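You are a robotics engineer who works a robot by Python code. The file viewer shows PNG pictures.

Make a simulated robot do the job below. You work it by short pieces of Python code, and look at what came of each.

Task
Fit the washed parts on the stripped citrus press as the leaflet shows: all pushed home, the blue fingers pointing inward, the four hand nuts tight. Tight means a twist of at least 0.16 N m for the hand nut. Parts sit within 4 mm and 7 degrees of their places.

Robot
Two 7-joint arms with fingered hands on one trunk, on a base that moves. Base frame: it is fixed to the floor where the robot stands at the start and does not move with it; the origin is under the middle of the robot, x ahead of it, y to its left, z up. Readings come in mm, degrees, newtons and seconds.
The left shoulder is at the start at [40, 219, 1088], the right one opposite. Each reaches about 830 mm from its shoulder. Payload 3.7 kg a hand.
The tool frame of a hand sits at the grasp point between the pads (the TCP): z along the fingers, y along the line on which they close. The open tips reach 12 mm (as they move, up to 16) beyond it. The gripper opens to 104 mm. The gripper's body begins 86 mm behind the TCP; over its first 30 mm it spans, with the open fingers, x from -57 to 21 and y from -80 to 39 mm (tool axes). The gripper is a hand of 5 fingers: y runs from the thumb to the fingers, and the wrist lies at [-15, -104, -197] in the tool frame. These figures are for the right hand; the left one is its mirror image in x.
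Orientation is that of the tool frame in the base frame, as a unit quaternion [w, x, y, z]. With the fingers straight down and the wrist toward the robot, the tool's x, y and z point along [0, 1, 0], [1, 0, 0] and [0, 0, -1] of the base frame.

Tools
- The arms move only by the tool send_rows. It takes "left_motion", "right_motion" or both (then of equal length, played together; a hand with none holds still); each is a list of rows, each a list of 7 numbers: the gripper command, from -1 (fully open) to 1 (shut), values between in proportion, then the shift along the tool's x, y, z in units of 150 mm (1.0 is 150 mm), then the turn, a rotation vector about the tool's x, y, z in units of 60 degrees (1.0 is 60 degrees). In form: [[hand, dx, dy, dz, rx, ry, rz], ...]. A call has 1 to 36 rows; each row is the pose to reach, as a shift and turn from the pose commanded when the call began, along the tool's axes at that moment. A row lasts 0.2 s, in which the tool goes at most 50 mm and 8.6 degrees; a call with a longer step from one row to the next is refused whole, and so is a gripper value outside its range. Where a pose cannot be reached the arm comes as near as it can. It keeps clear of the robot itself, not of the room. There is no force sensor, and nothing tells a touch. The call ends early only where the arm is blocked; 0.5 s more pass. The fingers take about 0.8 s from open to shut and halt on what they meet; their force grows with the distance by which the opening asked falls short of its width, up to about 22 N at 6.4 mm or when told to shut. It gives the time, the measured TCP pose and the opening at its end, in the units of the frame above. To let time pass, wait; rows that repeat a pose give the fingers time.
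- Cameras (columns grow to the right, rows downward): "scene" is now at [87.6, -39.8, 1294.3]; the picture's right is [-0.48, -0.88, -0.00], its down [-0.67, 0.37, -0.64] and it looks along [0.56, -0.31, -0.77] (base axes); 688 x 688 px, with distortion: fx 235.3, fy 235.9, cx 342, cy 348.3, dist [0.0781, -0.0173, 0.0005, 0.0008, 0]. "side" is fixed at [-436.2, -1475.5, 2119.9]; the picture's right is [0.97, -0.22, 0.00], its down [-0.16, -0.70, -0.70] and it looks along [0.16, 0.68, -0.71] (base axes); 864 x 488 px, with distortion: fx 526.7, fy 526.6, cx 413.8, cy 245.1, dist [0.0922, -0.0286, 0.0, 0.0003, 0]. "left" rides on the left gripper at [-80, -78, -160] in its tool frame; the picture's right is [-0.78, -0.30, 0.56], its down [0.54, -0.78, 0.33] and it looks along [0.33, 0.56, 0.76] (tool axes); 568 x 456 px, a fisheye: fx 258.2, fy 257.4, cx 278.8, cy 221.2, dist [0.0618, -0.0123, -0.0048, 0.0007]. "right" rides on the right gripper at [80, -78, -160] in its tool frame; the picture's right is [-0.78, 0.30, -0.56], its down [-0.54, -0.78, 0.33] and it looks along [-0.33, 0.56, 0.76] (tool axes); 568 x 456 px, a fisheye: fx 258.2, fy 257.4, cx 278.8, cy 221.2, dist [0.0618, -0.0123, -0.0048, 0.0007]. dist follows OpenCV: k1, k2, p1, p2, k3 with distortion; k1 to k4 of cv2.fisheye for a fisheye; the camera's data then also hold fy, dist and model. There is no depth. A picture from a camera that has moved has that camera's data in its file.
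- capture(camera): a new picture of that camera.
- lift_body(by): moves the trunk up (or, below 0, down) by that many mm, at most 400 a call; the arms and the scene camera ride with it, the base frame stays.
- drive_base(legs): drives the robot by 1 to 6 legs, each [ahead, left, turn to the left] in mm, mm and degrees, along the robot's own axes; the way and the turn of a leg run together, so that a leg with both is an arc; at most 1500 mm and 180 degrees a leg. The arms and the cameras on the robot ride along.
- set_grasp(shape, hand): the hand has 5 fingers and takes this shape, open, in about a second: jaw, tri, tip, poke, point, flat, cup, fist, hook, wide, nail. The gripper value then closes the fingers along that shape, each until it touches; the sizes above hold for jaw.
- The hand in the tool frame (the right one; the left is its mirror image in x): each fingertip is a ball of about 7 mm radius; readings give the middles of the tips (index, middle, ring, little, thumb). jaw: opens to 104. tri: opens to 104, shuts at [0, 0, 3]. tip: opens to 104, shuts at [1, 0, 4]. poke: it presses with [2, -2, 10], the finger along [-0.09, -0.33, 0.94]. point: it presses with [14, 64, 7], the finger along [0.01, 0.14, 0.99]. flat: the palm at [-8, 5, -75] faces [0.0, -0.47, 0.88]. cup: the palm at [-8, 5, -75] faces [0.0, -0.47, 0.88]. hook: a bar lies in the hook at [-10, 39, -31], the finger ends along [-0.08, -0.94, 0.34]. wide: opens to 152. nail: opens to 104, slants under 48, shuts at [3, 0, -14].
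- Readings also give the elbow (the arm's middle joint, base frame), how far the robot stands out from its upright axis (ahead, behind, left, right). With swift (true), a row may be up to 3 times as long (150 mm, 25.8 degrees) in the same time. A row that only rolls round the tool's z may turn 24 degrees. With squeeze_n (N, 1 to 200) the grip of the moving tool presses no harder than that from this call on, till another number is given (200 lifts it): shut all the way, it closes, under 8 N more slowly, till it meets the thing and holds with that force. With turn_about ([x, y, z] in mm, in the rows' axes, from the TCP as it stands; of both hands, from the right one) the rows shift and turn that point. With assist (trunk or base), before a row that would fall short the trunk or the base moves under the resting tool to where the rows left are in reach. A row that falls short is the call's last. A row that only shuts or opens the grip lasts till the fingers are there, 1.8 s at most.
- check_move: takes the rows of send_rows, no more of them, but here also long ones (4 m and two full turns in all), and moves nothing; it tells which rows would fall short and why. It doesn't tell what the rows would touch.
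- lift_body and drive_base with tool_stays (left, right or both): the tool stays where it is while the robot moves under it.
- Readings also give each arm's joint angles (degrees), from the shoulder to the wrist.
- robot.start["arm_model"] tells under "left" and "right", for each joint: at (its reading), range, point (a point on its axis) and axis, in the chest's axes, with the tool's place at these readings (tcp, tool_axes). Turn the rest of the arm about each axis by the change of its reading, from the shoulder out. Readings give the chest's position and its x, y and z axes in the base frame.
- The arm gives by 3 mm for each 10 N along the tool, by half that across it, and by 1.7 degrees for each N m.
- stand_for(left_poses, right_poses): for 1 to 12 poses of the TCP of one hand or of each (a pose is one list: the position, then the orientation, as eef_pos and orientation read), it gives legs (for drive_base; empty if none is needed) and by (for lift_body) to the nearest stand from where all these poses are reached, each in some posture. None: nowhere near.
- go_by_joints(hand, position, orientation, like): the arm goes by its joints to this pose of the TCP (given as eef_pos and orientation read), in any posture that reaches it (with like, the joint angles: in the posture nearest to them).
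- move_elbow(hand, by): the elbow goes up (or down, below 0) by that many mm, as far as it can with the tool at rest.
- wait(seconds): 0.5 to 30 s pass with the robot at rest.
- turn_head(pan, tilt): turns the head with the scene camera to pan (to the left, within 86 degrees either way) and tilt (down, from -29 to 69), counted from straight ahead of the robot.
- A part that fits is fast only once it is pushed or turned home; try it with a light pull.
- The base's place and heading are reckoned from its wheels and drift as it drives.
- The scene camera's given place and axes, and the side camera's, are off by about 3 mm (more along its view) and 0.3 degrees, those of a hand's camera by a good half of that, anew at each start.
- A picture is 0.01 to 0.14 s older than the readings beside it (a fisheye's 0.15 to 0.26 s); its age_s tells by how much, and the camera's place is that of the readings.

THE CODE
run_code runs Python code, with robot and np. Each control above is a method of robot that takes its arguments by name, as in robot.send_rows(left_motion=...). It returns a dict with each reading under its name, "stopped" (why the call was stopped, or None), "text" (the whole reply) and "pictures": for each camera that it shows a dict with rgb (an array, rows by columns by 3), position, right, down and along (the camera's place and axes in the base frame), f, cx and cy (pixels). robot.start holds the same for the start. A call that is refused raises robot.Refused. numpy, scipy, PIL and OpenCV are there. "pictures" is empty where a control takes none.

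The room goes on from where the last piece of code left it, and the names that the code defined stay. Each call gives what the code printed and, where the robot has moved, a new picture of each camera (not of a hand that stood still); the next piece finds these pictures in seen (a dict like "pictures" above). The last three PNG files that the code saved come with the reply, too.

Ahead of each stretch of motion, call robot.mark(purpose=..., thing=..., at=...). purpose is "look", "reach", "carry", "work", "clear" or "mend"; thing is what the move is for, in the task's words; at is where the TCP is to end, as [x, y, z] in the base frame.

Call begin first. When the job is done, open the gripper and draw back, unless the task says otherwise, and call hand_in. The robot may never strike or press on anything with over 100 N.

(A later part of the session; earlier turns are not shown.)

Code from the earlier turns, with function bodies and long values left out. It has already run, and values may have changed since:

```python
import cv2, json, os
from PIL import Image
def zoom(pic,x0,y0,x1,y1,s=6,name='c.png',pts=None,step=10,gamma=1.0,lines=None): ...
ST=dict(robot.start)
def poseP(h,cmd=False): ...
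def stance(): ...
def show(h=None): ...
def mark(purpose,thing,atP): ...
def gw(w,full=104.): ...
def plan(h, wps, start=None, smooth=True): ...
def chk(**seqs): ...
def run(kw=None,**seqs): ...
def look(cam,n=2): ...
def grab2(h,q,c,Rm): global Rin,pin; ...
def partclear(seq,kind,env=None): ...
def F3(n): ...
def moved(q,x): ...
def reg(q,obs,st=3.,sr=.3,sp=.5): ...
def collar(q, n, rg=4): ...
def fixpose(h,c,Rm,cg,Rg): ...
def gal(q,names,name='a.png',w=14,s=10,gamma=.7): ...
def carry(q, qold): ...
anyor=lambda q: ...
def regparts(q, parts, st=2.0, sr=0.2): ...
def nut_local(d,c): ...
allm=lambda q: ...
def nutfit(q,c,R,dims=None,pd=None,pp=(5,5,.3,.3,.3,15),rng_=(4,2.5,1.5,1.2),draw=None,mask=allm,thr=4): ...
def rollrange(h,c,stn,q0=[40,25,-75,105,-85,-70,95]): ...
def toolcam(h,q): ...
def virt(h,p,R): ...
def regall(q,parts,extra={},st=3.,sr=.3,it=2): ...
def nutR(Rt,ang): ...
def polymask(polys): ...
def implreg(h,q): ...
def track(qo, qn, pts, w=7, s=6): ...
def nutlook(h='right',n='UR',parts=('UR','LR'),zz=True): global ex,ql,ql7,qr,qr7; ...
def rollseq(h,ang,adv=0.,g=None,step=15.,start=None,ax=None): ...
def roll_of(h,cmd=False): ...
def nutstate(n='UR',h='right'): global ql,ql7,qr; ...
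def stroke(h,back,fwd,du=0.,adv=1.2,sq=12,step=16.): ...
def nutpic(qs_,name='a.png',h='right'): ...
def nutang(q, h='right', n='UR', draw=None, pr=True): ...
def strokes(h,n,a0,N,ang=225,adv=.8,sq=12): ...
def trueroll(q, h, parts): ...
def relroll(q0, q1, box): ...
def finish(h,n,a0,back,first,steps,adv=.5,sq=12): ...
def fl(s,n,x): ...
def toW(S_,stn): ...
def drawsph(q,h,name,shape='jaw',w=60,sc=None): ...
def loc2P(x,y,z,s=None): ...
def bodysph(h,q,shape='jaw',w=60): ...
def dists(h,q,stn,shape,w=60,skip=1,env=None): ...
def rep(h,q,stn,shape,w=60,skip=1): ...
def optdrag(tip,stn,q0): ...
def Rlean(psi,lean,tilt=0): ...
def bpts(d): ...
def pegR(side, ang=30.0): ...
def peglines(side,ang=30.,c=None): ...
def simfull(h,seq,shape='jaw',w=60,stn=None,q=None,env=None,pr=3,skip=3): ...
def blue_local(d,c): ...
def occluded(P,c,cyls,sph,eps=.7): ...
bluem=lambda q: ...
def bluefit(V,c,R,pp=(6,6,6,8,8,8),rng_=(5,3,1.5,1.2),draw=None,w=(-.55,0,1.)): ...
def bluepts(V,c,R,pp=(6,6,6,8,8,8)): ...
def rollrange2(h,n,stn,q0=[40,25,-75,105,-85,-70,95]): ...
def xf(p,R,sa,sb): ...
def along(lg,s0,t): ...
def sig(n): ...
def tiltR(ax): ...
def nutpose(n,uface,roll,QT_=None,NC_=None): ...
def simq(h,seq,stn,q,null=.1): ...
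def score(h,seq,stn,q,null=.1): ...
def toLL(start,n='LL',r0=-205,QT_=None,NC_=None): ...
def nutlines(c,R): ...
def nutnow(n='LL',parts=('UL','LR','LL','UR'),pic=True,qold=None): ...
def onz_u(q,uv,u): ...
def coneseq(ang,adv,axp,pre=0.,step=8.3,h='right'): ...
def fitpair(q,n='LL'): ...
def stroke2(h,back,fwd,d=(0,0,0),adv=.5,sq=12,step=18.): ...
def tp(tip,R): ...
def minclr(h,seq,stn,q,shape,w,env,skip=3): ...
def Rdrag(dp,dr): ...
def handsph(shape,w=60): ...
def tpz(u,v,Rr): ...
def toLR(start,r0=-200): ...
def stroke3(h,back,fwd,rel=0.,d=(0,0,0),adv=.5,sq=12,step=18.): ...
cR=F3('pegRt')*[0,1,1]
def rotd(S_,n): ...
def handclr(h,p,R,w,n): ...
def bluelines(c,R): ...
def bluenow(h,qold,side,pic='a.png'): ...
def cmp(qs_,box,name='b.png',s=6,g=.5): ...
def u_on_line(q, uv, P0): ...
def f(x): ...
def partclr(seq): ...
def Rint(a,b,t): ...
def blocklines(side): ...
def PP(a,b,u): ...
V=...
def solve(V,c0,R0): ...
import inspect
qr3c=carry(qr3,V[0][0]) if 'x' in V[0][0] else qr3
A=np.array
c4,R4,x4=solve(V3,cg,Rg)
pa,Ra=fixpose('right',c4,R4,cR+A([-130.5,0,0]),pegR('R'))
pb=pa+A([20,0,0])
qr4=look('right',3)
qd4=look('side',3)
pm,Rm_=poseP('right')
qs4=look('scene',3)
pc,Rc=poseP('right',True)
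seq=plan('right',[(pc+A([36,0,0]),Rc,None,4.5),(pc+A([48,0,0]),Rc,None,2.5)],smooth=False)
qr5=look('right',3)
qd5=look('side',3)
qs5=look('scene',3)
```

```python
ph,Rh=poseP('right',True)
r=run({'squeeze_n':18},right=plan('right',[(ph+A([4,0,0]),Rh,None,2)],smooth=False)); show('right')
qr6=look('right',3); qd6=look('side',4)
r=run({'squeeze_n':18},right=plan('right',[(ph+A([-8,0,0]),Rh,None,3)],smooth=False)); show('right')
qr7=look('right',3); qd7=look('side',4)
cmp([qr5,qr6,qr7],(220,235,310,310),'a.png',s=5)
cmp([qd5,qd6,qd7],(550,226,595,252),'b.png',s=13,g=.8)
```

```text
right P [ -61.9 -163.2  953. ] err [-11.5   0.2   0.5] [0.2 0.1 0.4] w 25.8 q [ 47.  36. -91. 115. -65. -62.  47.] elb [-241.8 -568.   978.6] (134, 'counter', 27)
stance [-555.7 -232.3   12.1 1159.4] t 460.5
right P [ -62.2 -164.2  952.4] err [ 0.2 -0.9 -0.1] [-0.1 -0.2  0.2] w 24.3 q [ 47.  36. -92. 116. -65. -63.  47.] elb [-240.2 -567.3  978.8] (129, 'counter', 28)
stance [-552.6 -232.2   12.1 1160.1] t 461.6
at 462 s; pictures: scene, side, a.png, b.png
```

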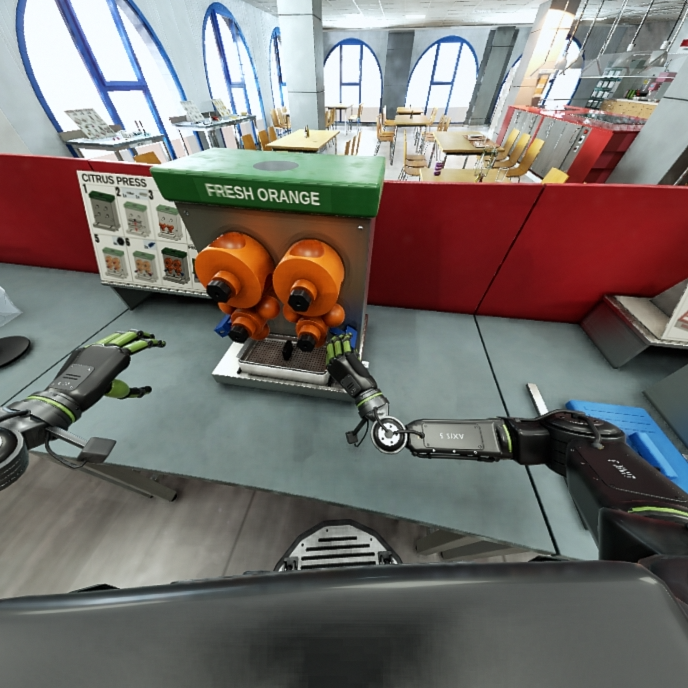

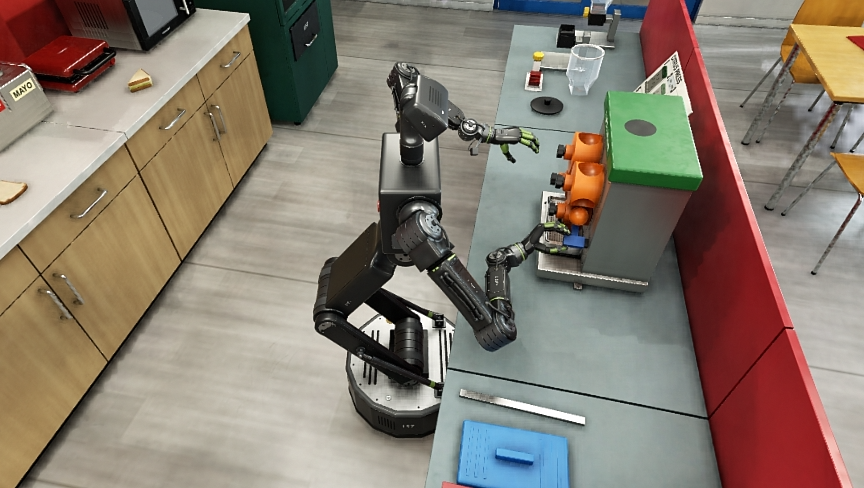

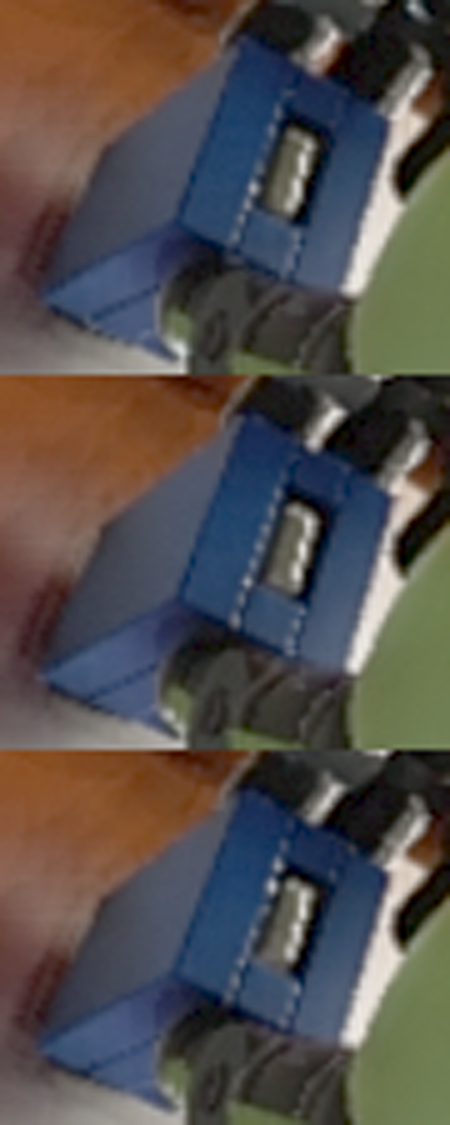

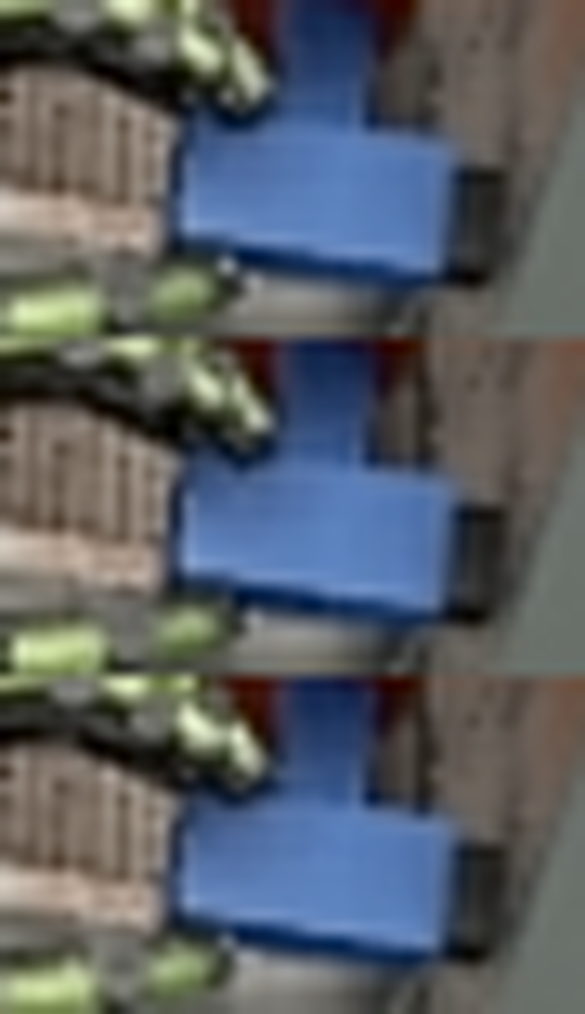

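```python
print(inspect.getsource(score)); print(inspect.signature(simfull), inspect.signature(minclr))
print(robot.start['arm_model']['right'].keys() if hasattr(robot.start['arm_model']['right'],'keys') else type(robot.start['arm_model']['right']))
g44=gw(44); print(g44)
pe=ph+A([-125,-12,22])
seqA=plan('right',[(ph+A([-4.5,0,0]),Rh,None,5),(None,None,g44,5)],smooth=False)
seqB=plan('right',[(ph+A([-45,0,0]),Rh,None,10),(pe,Rh,gw(70),20)],start=(seqA[-1][0],seqA[-1][1],g44))
print(len(seqA),len(seqB)); chk(right=seqA+seqB)
for s in seqB[::2]+[seqB[-1]]:
    w=52*(1-s[2]); print(s[0],round(w),handclr('right',s[0],s[1],w,'LR'))
```

```text
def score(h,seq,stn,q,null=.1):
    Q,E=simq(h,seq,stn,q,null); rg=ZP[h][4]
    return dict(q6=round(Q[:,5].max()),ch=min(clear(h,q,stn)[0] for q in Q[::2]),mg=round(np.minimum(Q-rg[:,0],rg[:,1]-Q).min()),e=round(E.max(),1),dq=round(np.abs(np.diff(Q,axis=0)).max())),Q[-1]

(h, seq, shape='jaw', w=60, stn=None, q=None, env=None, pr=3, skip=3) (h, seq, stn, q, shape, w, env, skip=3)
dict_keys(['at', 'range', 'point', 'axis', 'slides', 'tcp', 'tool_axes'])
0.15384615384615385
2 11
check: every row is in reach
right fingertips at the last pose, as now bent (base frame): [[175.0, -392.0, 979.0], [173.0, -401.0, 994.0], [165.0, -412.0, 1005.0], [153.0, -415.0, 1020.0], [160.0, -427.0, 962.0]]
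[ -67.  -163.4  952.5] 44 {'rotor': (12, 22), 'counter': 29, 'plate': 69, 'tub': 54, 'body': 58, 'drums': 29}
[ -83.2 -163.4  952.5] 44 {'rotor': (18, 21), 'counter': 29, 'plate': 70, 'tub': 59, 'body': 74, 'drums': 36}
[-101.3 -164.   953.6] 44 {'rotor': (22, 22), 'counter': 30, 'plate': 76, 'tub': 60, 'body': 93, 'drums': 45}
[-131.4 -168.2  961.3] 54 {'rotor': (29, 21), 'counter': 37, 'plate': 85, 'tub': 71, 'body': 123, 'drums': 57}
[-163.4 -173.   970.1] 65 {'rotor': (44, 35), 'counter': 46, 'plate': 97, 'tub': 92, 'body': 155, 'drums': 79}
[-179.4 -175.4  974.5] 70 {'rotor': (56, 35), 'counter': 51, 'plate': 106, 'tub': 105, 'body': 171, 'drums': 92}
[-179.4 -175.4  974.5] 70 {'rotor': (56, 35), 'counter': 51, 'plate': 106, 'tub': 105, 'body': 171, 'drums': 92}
at 462 s; pictures: scene, side
```

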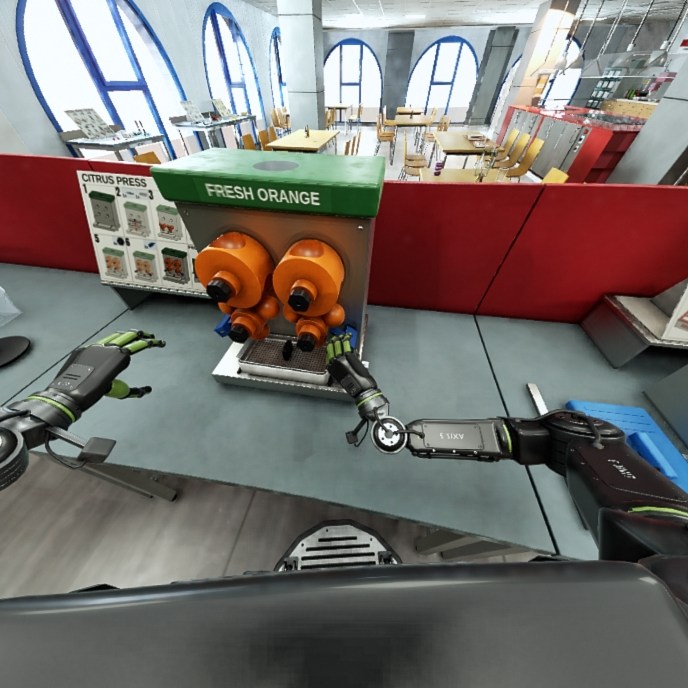

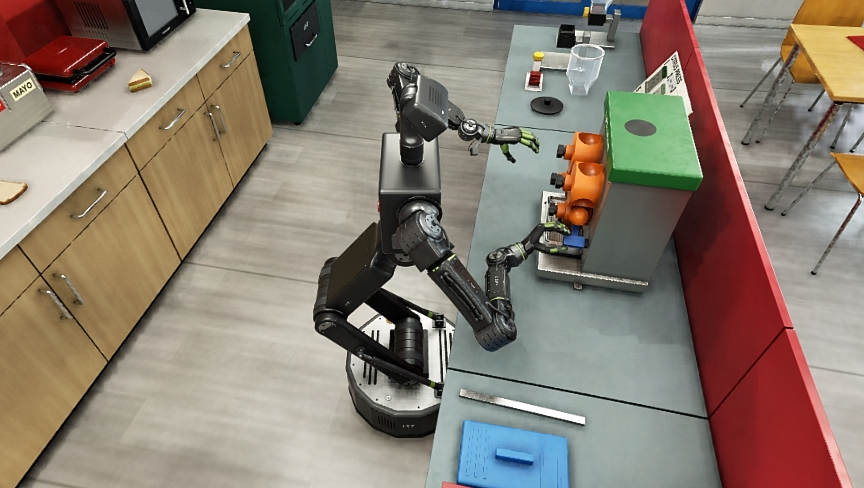

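```python
q=A(ST['right_joint angles']); stn=stance()
for d in ([-125,-12,22],[-100,-12,15],[-100,-60,20],[-120,-70,25],[-110,-90,25],[-130,-100,30]):
    pe=ph+A(d)
    sq=plan('right',[(ph+A([-45,0,0]),Rh,None,10),(pe,Rh,gw(70),20)],start=(seqA[-1][0],seqA[-1][1],g44))
    s,qe=score('right',sq,stn,q)
    print(d,s,np.round(qe),handclr('right',pe,Rh,70,'LR'))
print(robot.start['arm_model']['right']['range'])
```

```text
[-125, -12, 22] {'q6': -61, 'ch': 15, 'mg': 11, 'e': np.float64(0.0), 'dq': 3} [ 23.  35. -83. 133. -74. -63.  26.] {'rotor': (56, 35), 'counter': 51, 'plate': 106, 'tub': 105, 'body': 171, 'drums': 92}
[-100, -12, 15] {'q6': -61, 'ch': 39, 'mg': 14, 'e': np.float64(0.0), 'dq': 3} [ 28.  36. -83. 130. -72. -62.  30.] {'rotor': (39, 35), 'counter': 44, 'plate': 92, 'tub': 87, 'body': 146, 'drums': 71}
[-100, -60, 20] {'q6': -60, 'ch': 28, 'mg': 8, 'e': np.float64(0.0), 'dq': 3} [ 25.  47. -81. 136. -75. -60.  36.] {'rotor': (80, 21), 'counter': 49, 'plate': 112, 'tub': 106, 'body': 146, 'drums': 87}
[-120, -70, 25] {'q6': -61, 'ch': 11, 'mg': 5, 'e': np.float64(0.0), 'dq': 3} [ 21.  48. -81. 139. -78. -61.  34.] {'rotor': (98, 35), 'counter': 54, 'plate': 126, 'tub': 122, 'body': 167, 'drums': 105}
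[-110, -90, 25] {'q6': -60, 'ch': 22, 'mg': 5, 'e': np.float64(0.0), 'dq': 3} [ 22.  54. -81. 139. -79. -60.  40.] {'rotor': (111, 21), 'counter': 54, 'plate': 135, 'tub': 130, 'body': 159, 'drums': 110}
[-130, -100, 30] {'q6': -61, 'ch': 8, 'mg': 1, 'e': np.float64(0.0), 'dq': 3} [ 18.  56. -81. 143. -82. -61.  39.] {'rotor': (129, 35), 'counter': 59, 'plate': 150, 'tub': 147, 'body': 181, 'drums': 129}
[[-66.0, 170.0], [-23.0, 147.0], [-147.0, 147.0], [2.0, 144.0], [-164.0, 164.0], [-115.0, 115.0], [-172.0, 172.0]]
at 462 s; pictures: none, as the robot has not moved
```

```python
pe=ph+A([-97,-68,20])
seqA=plan('right',[(ph+A([-4.5,0,0]),Rh,None,5),(None,None,g44,5)],smooth=False)
seqB=plan('right',[(ph+A([-42,0,0]),Rh,None,9),(pe,Rh,-1,18)],start=(seqA[-1][0],seqA[-1][1],g44))
print([min(v[0] if isinstance(v,tuple) else v for v in handclr('right',s[0],s[1],52*(1-s[2]),'LR').values()) for s in seqB], score('right',seqB,stn,q))
mark('clear','blue finger 2',pe)
r=run({'squeeze_n':18},right=seqA); show('right')
qr8=look('right',3); qd8=look('side',3)
zoom(qr8,205,215,325,325,8,'a.png',gamma=.55)
zoom(qd8,535,212,595,262,15,'c.png',gamma=.8)
```

```text
[12, 15, 17, 21, 24, 28, 37, 41, 45, 48, 49] ({'q6': -60, 'ch': 31, 'mg': 8, 'e': np.float64(0.0), 'dq': 3}, array([ 25. ,  48.8, -81. , 135.9, -75.8, -60. ,  37.7]))
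right P [ -60.8 -163.8  952.7] err [-2.  -0.4  0.2] [-0.1 -0.2  0.1] w 44.1 q [ 47.  36. -91. 116. -65. -62.  47.] elb [-239.3 -568.1  977.5] (131, 'counter', 28)
stance [-552.8 -232.4   12.1 1160.2] t 463.1
at 463 s; pictures: scene, right, side, a.png, c.png
```

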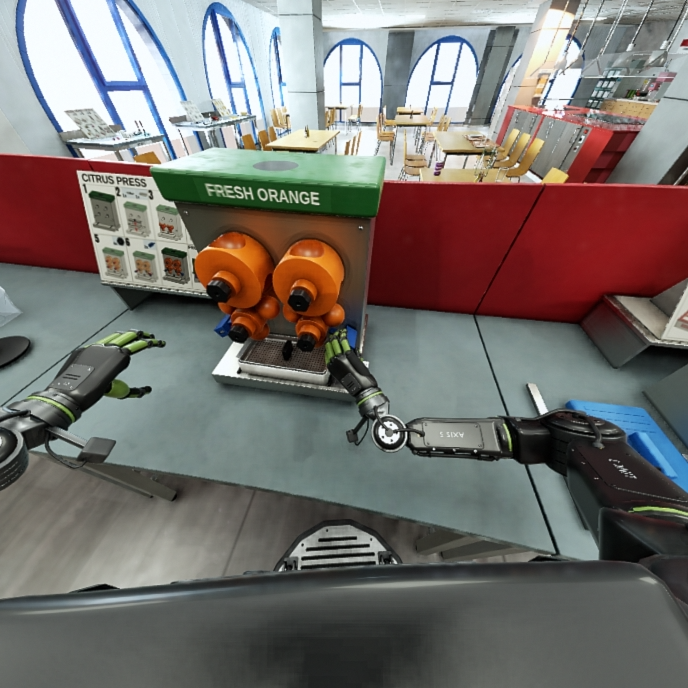

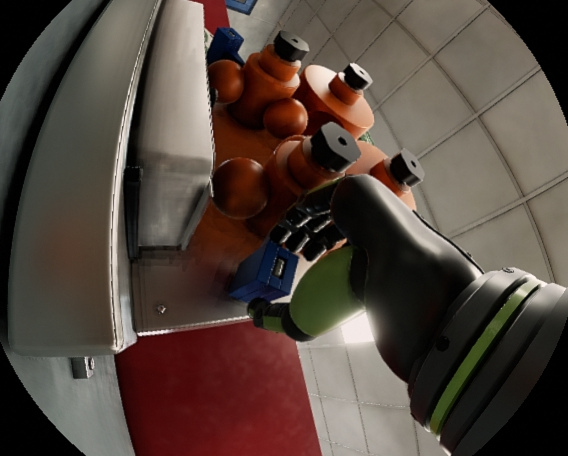

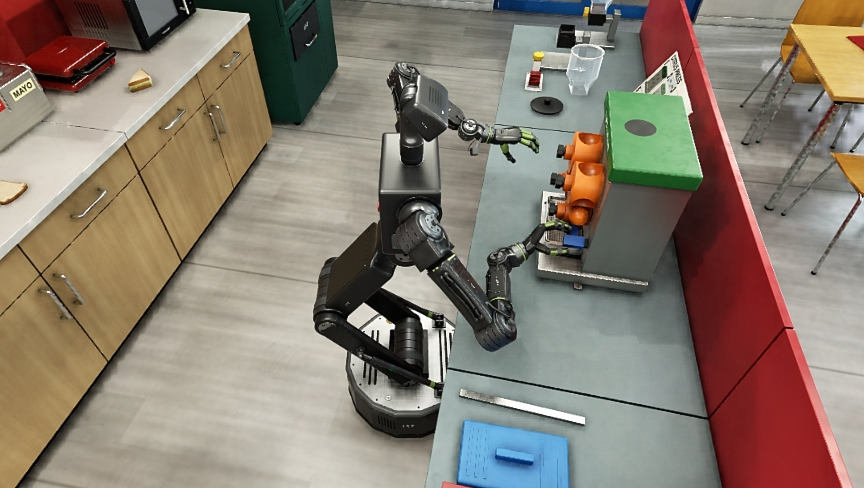

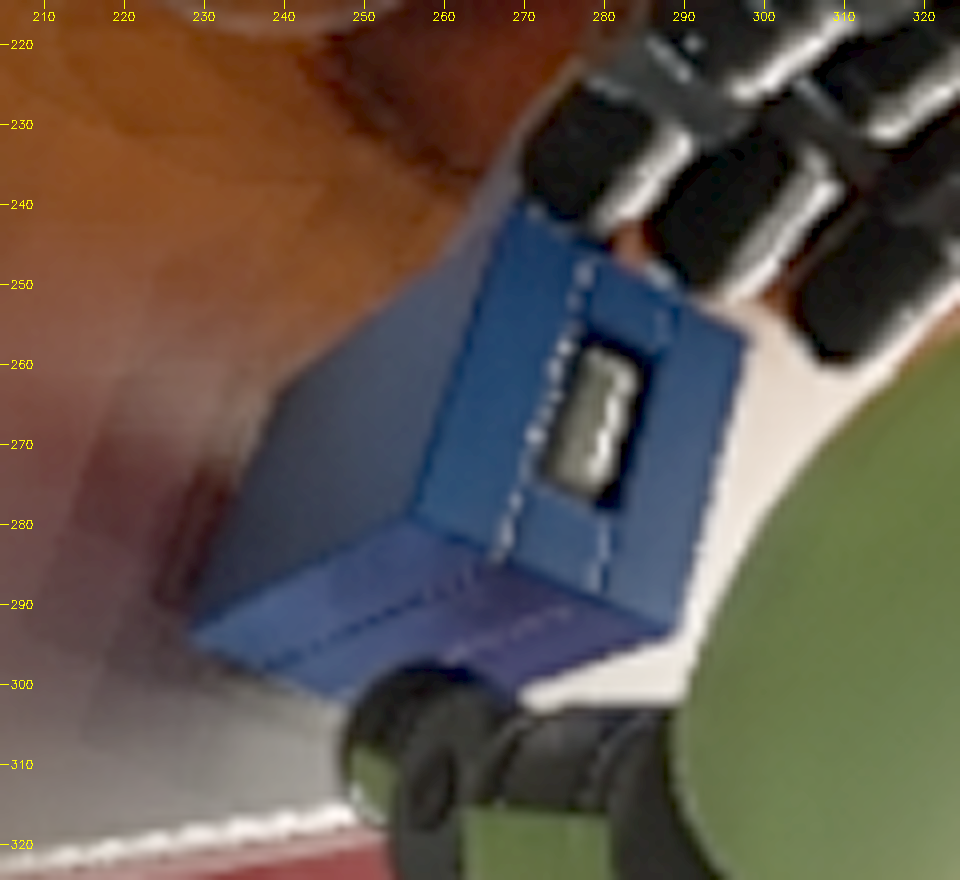

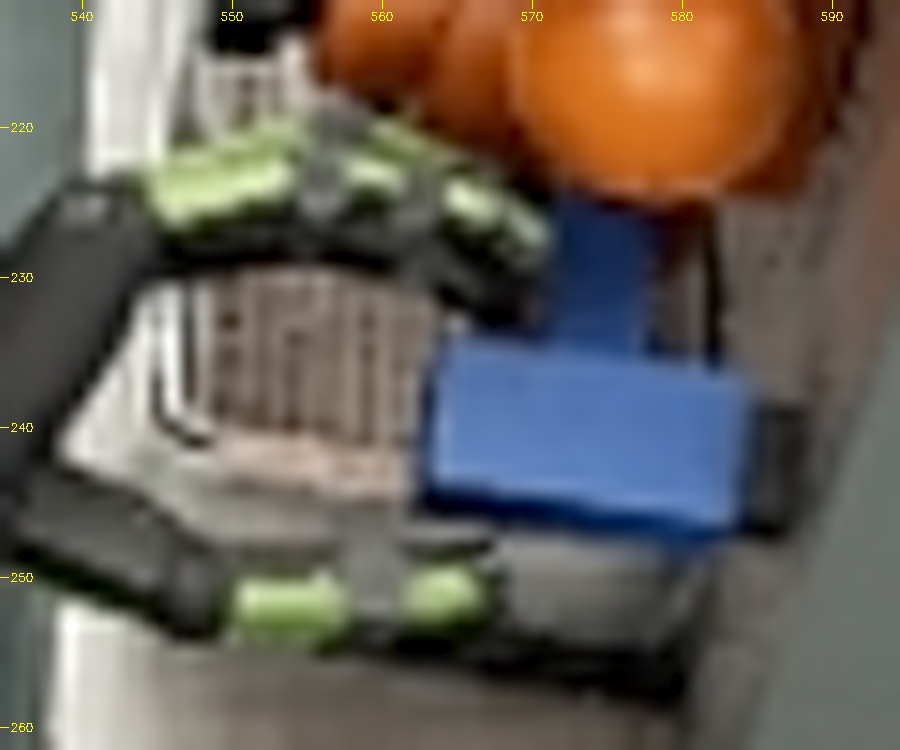

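```python
r=run({'squeeze_n':18},right=seqB); show()
qr9=look('right',4); qd9=look('side',4); qs9=look('scene',4); ql9=look('left',4)
zoom(qs9,180,215,385,400,5,'a.png',gamma=.75)
zoom(qd9,525,110,665,300,5,'b.png',gamma=.8)
zoom(ql9,0,0,568,456,2,'c.png',gamma=.65,step=50)
```

```text
left P [-217.1  208.5  986. ] err [-0.9 -0.1  0. ] [-0.1 -0.2 -0.1] w 78.7 q [ 58. 105. -86. 135. -36. -26. 113.] elb [-680.1  281.4 1195.7] (189, 'counter', 216)
right P [-153.  -232.6  973. ] err [-1.7 -1.2  0.5] [-0.1 -0.2  0.2] w 97.9 q [ 40.  49. -98. 136. -74. -70.  40.] elb [-282.5 -631.5  986.2] (29, 'counter', 48)
stance [-553.3 -233.2   12.1 1159.6] t 465.7
at 466 s; pictures: scene, right, side, a.png, b.png, c.png
```

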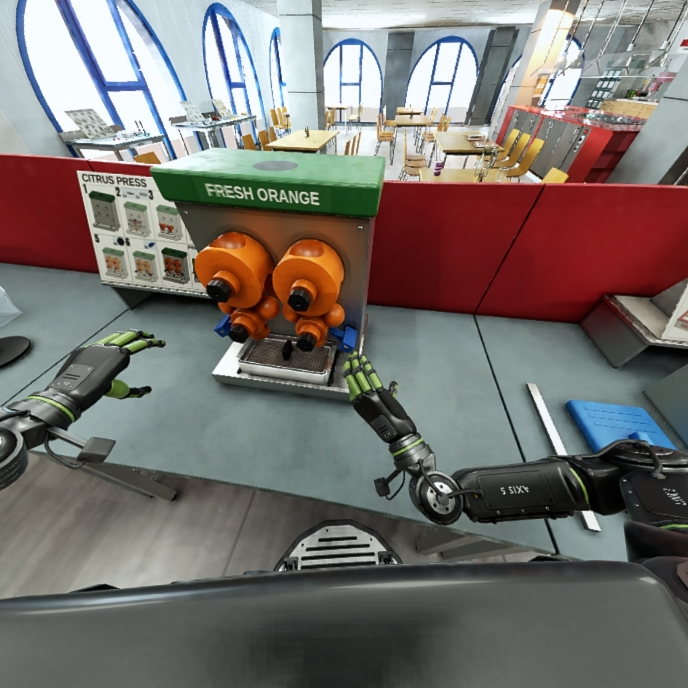

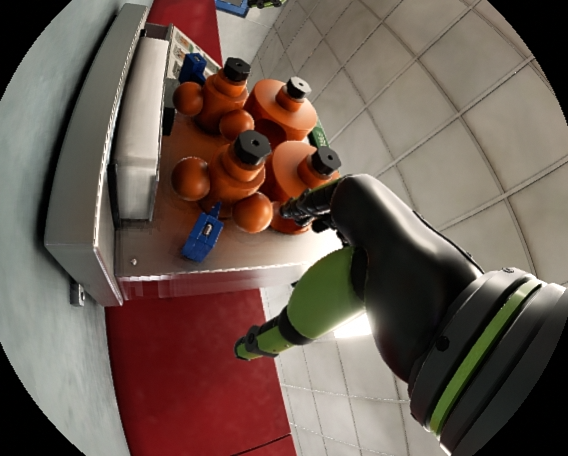

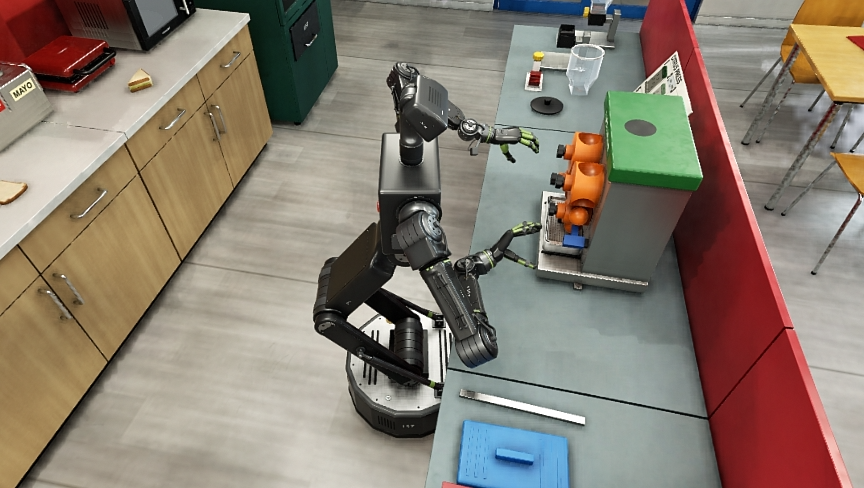

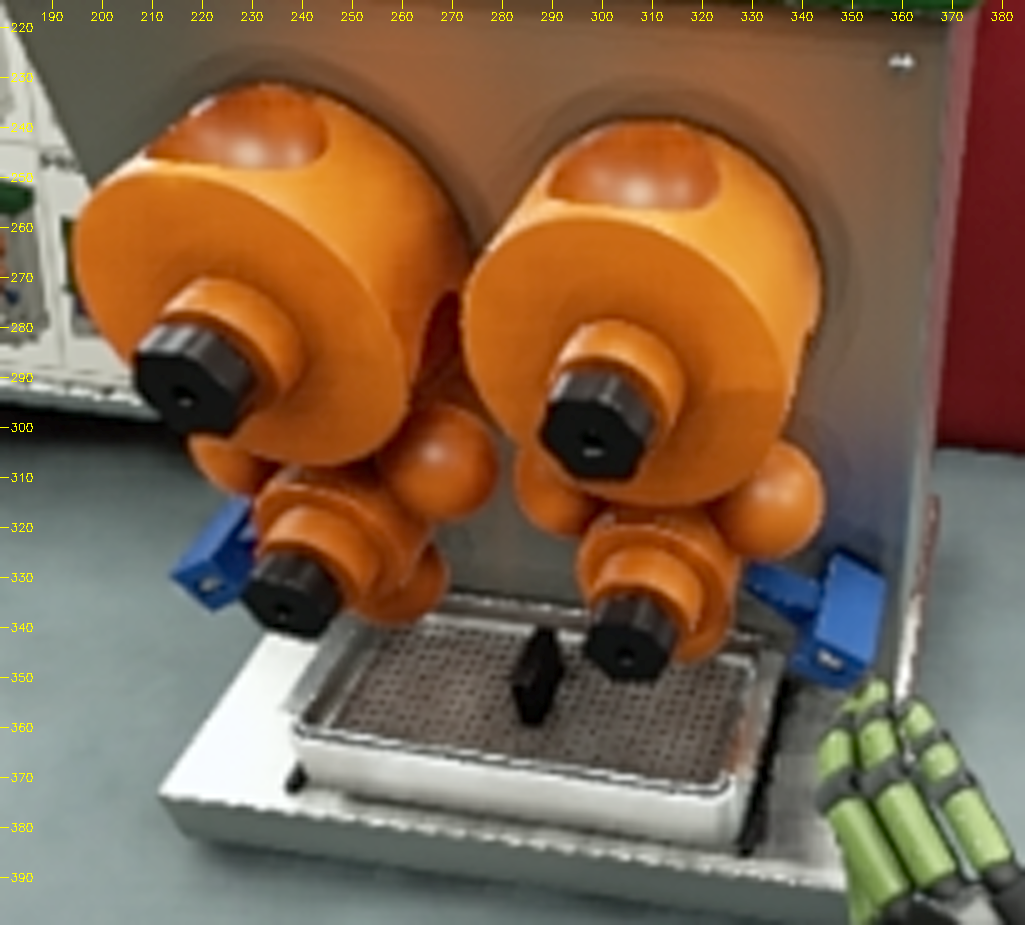

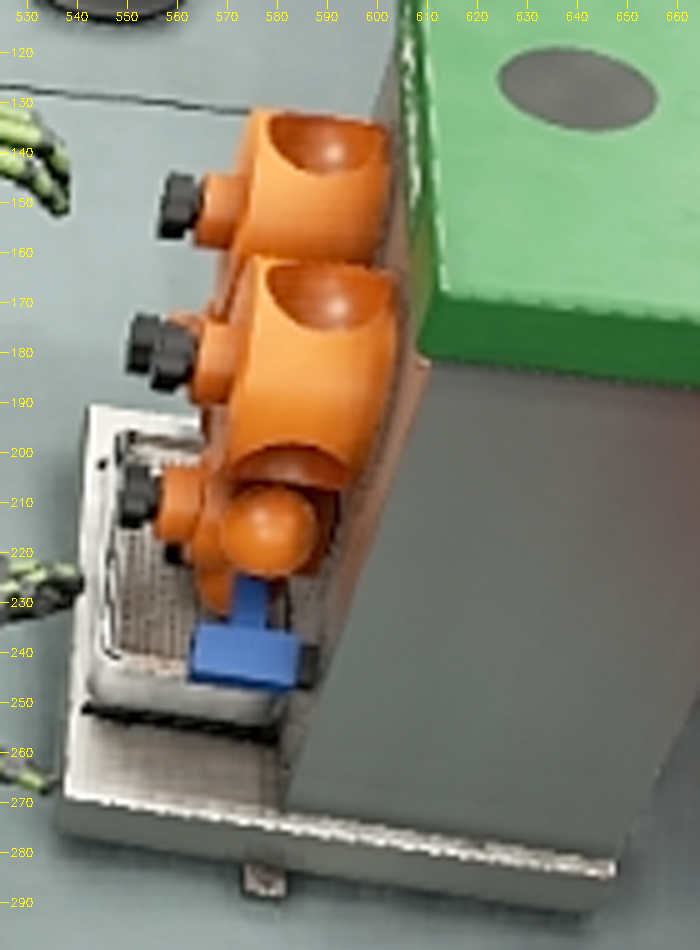

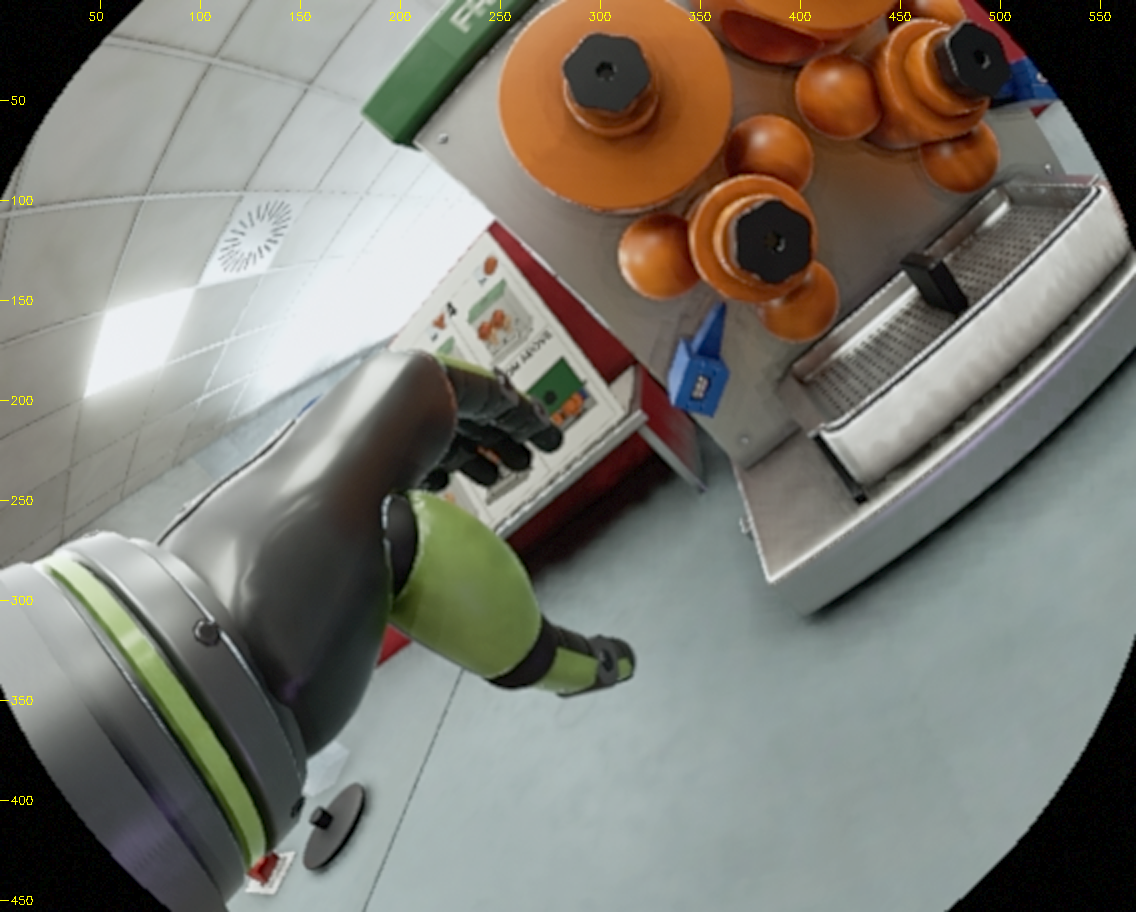

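```python
qs10=look('scene',8)
zoom(qs10,70,160,215,300,7,'a.png',gamma=1.2)
im=[]
for q_,box in ((ql9,(325,145,375,215)),(qr9,(178,198,228,268)),(qr9,(170,35,220,105))):
    x0,y0,x1,y1=box; im.append(cv2.resize((255*(q_['rgb'][y0:y1,x0:x1]/255.)**.6).astype(np.uint8),None,fx=8,fy=8,interpolation=cv2.INTER_CUBIC))
Image.fromarray(np.concatenate(im,1)).save('b.png')
cmp([qd6,qd9],(550,220,595,252),'c.png',s=13,g=.8)
```

```text
at 466 s; pictures: a.png, b.png, c.png
```

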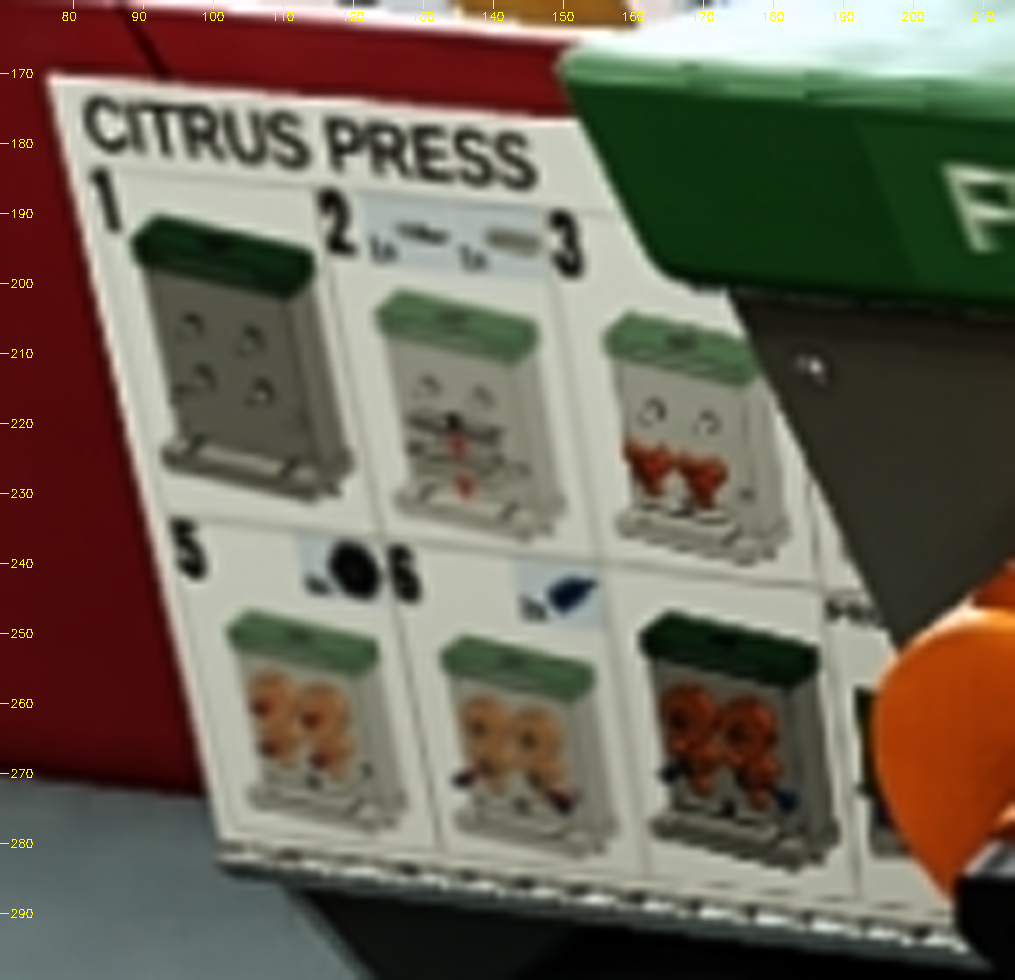

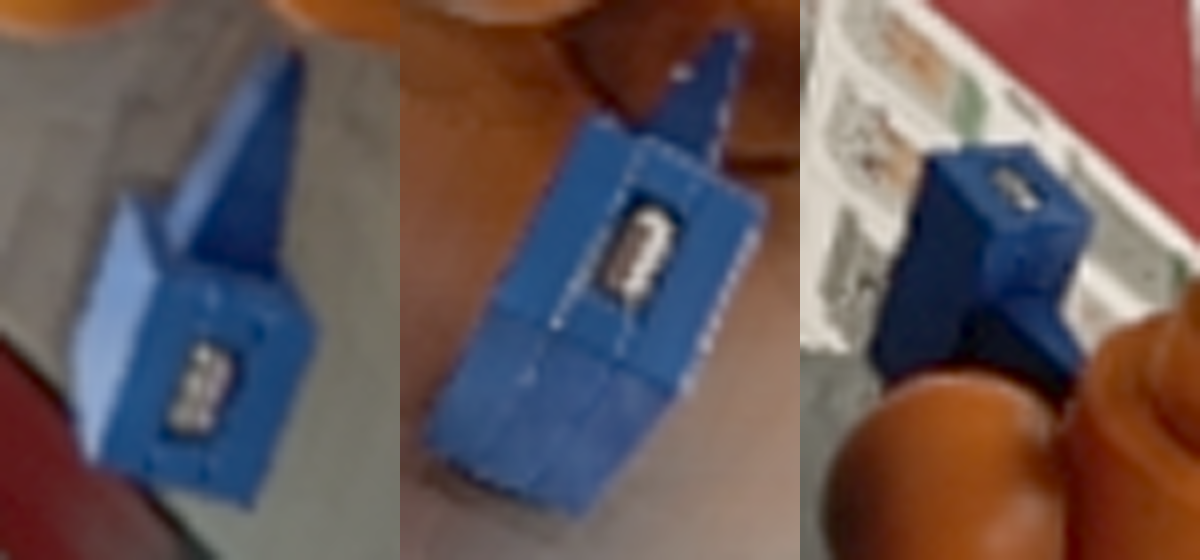

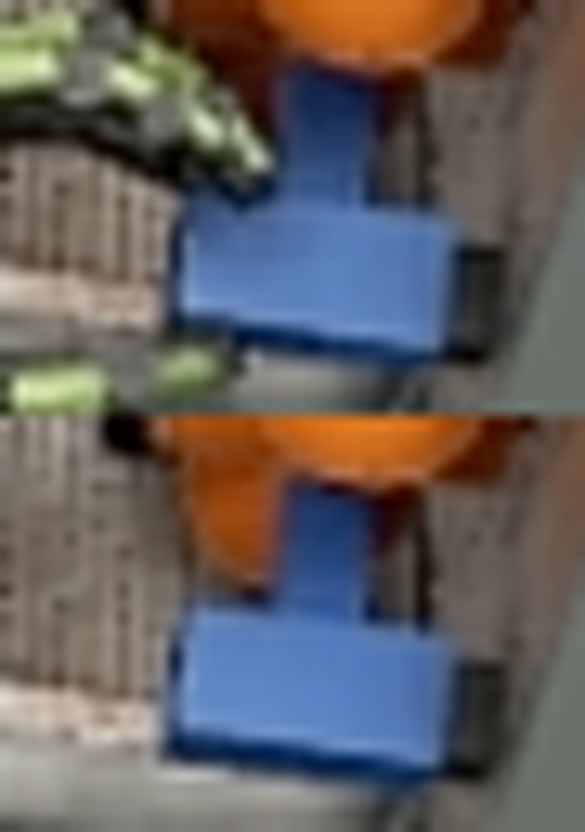

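Request:
hand_in()

```text
Handed in.
```

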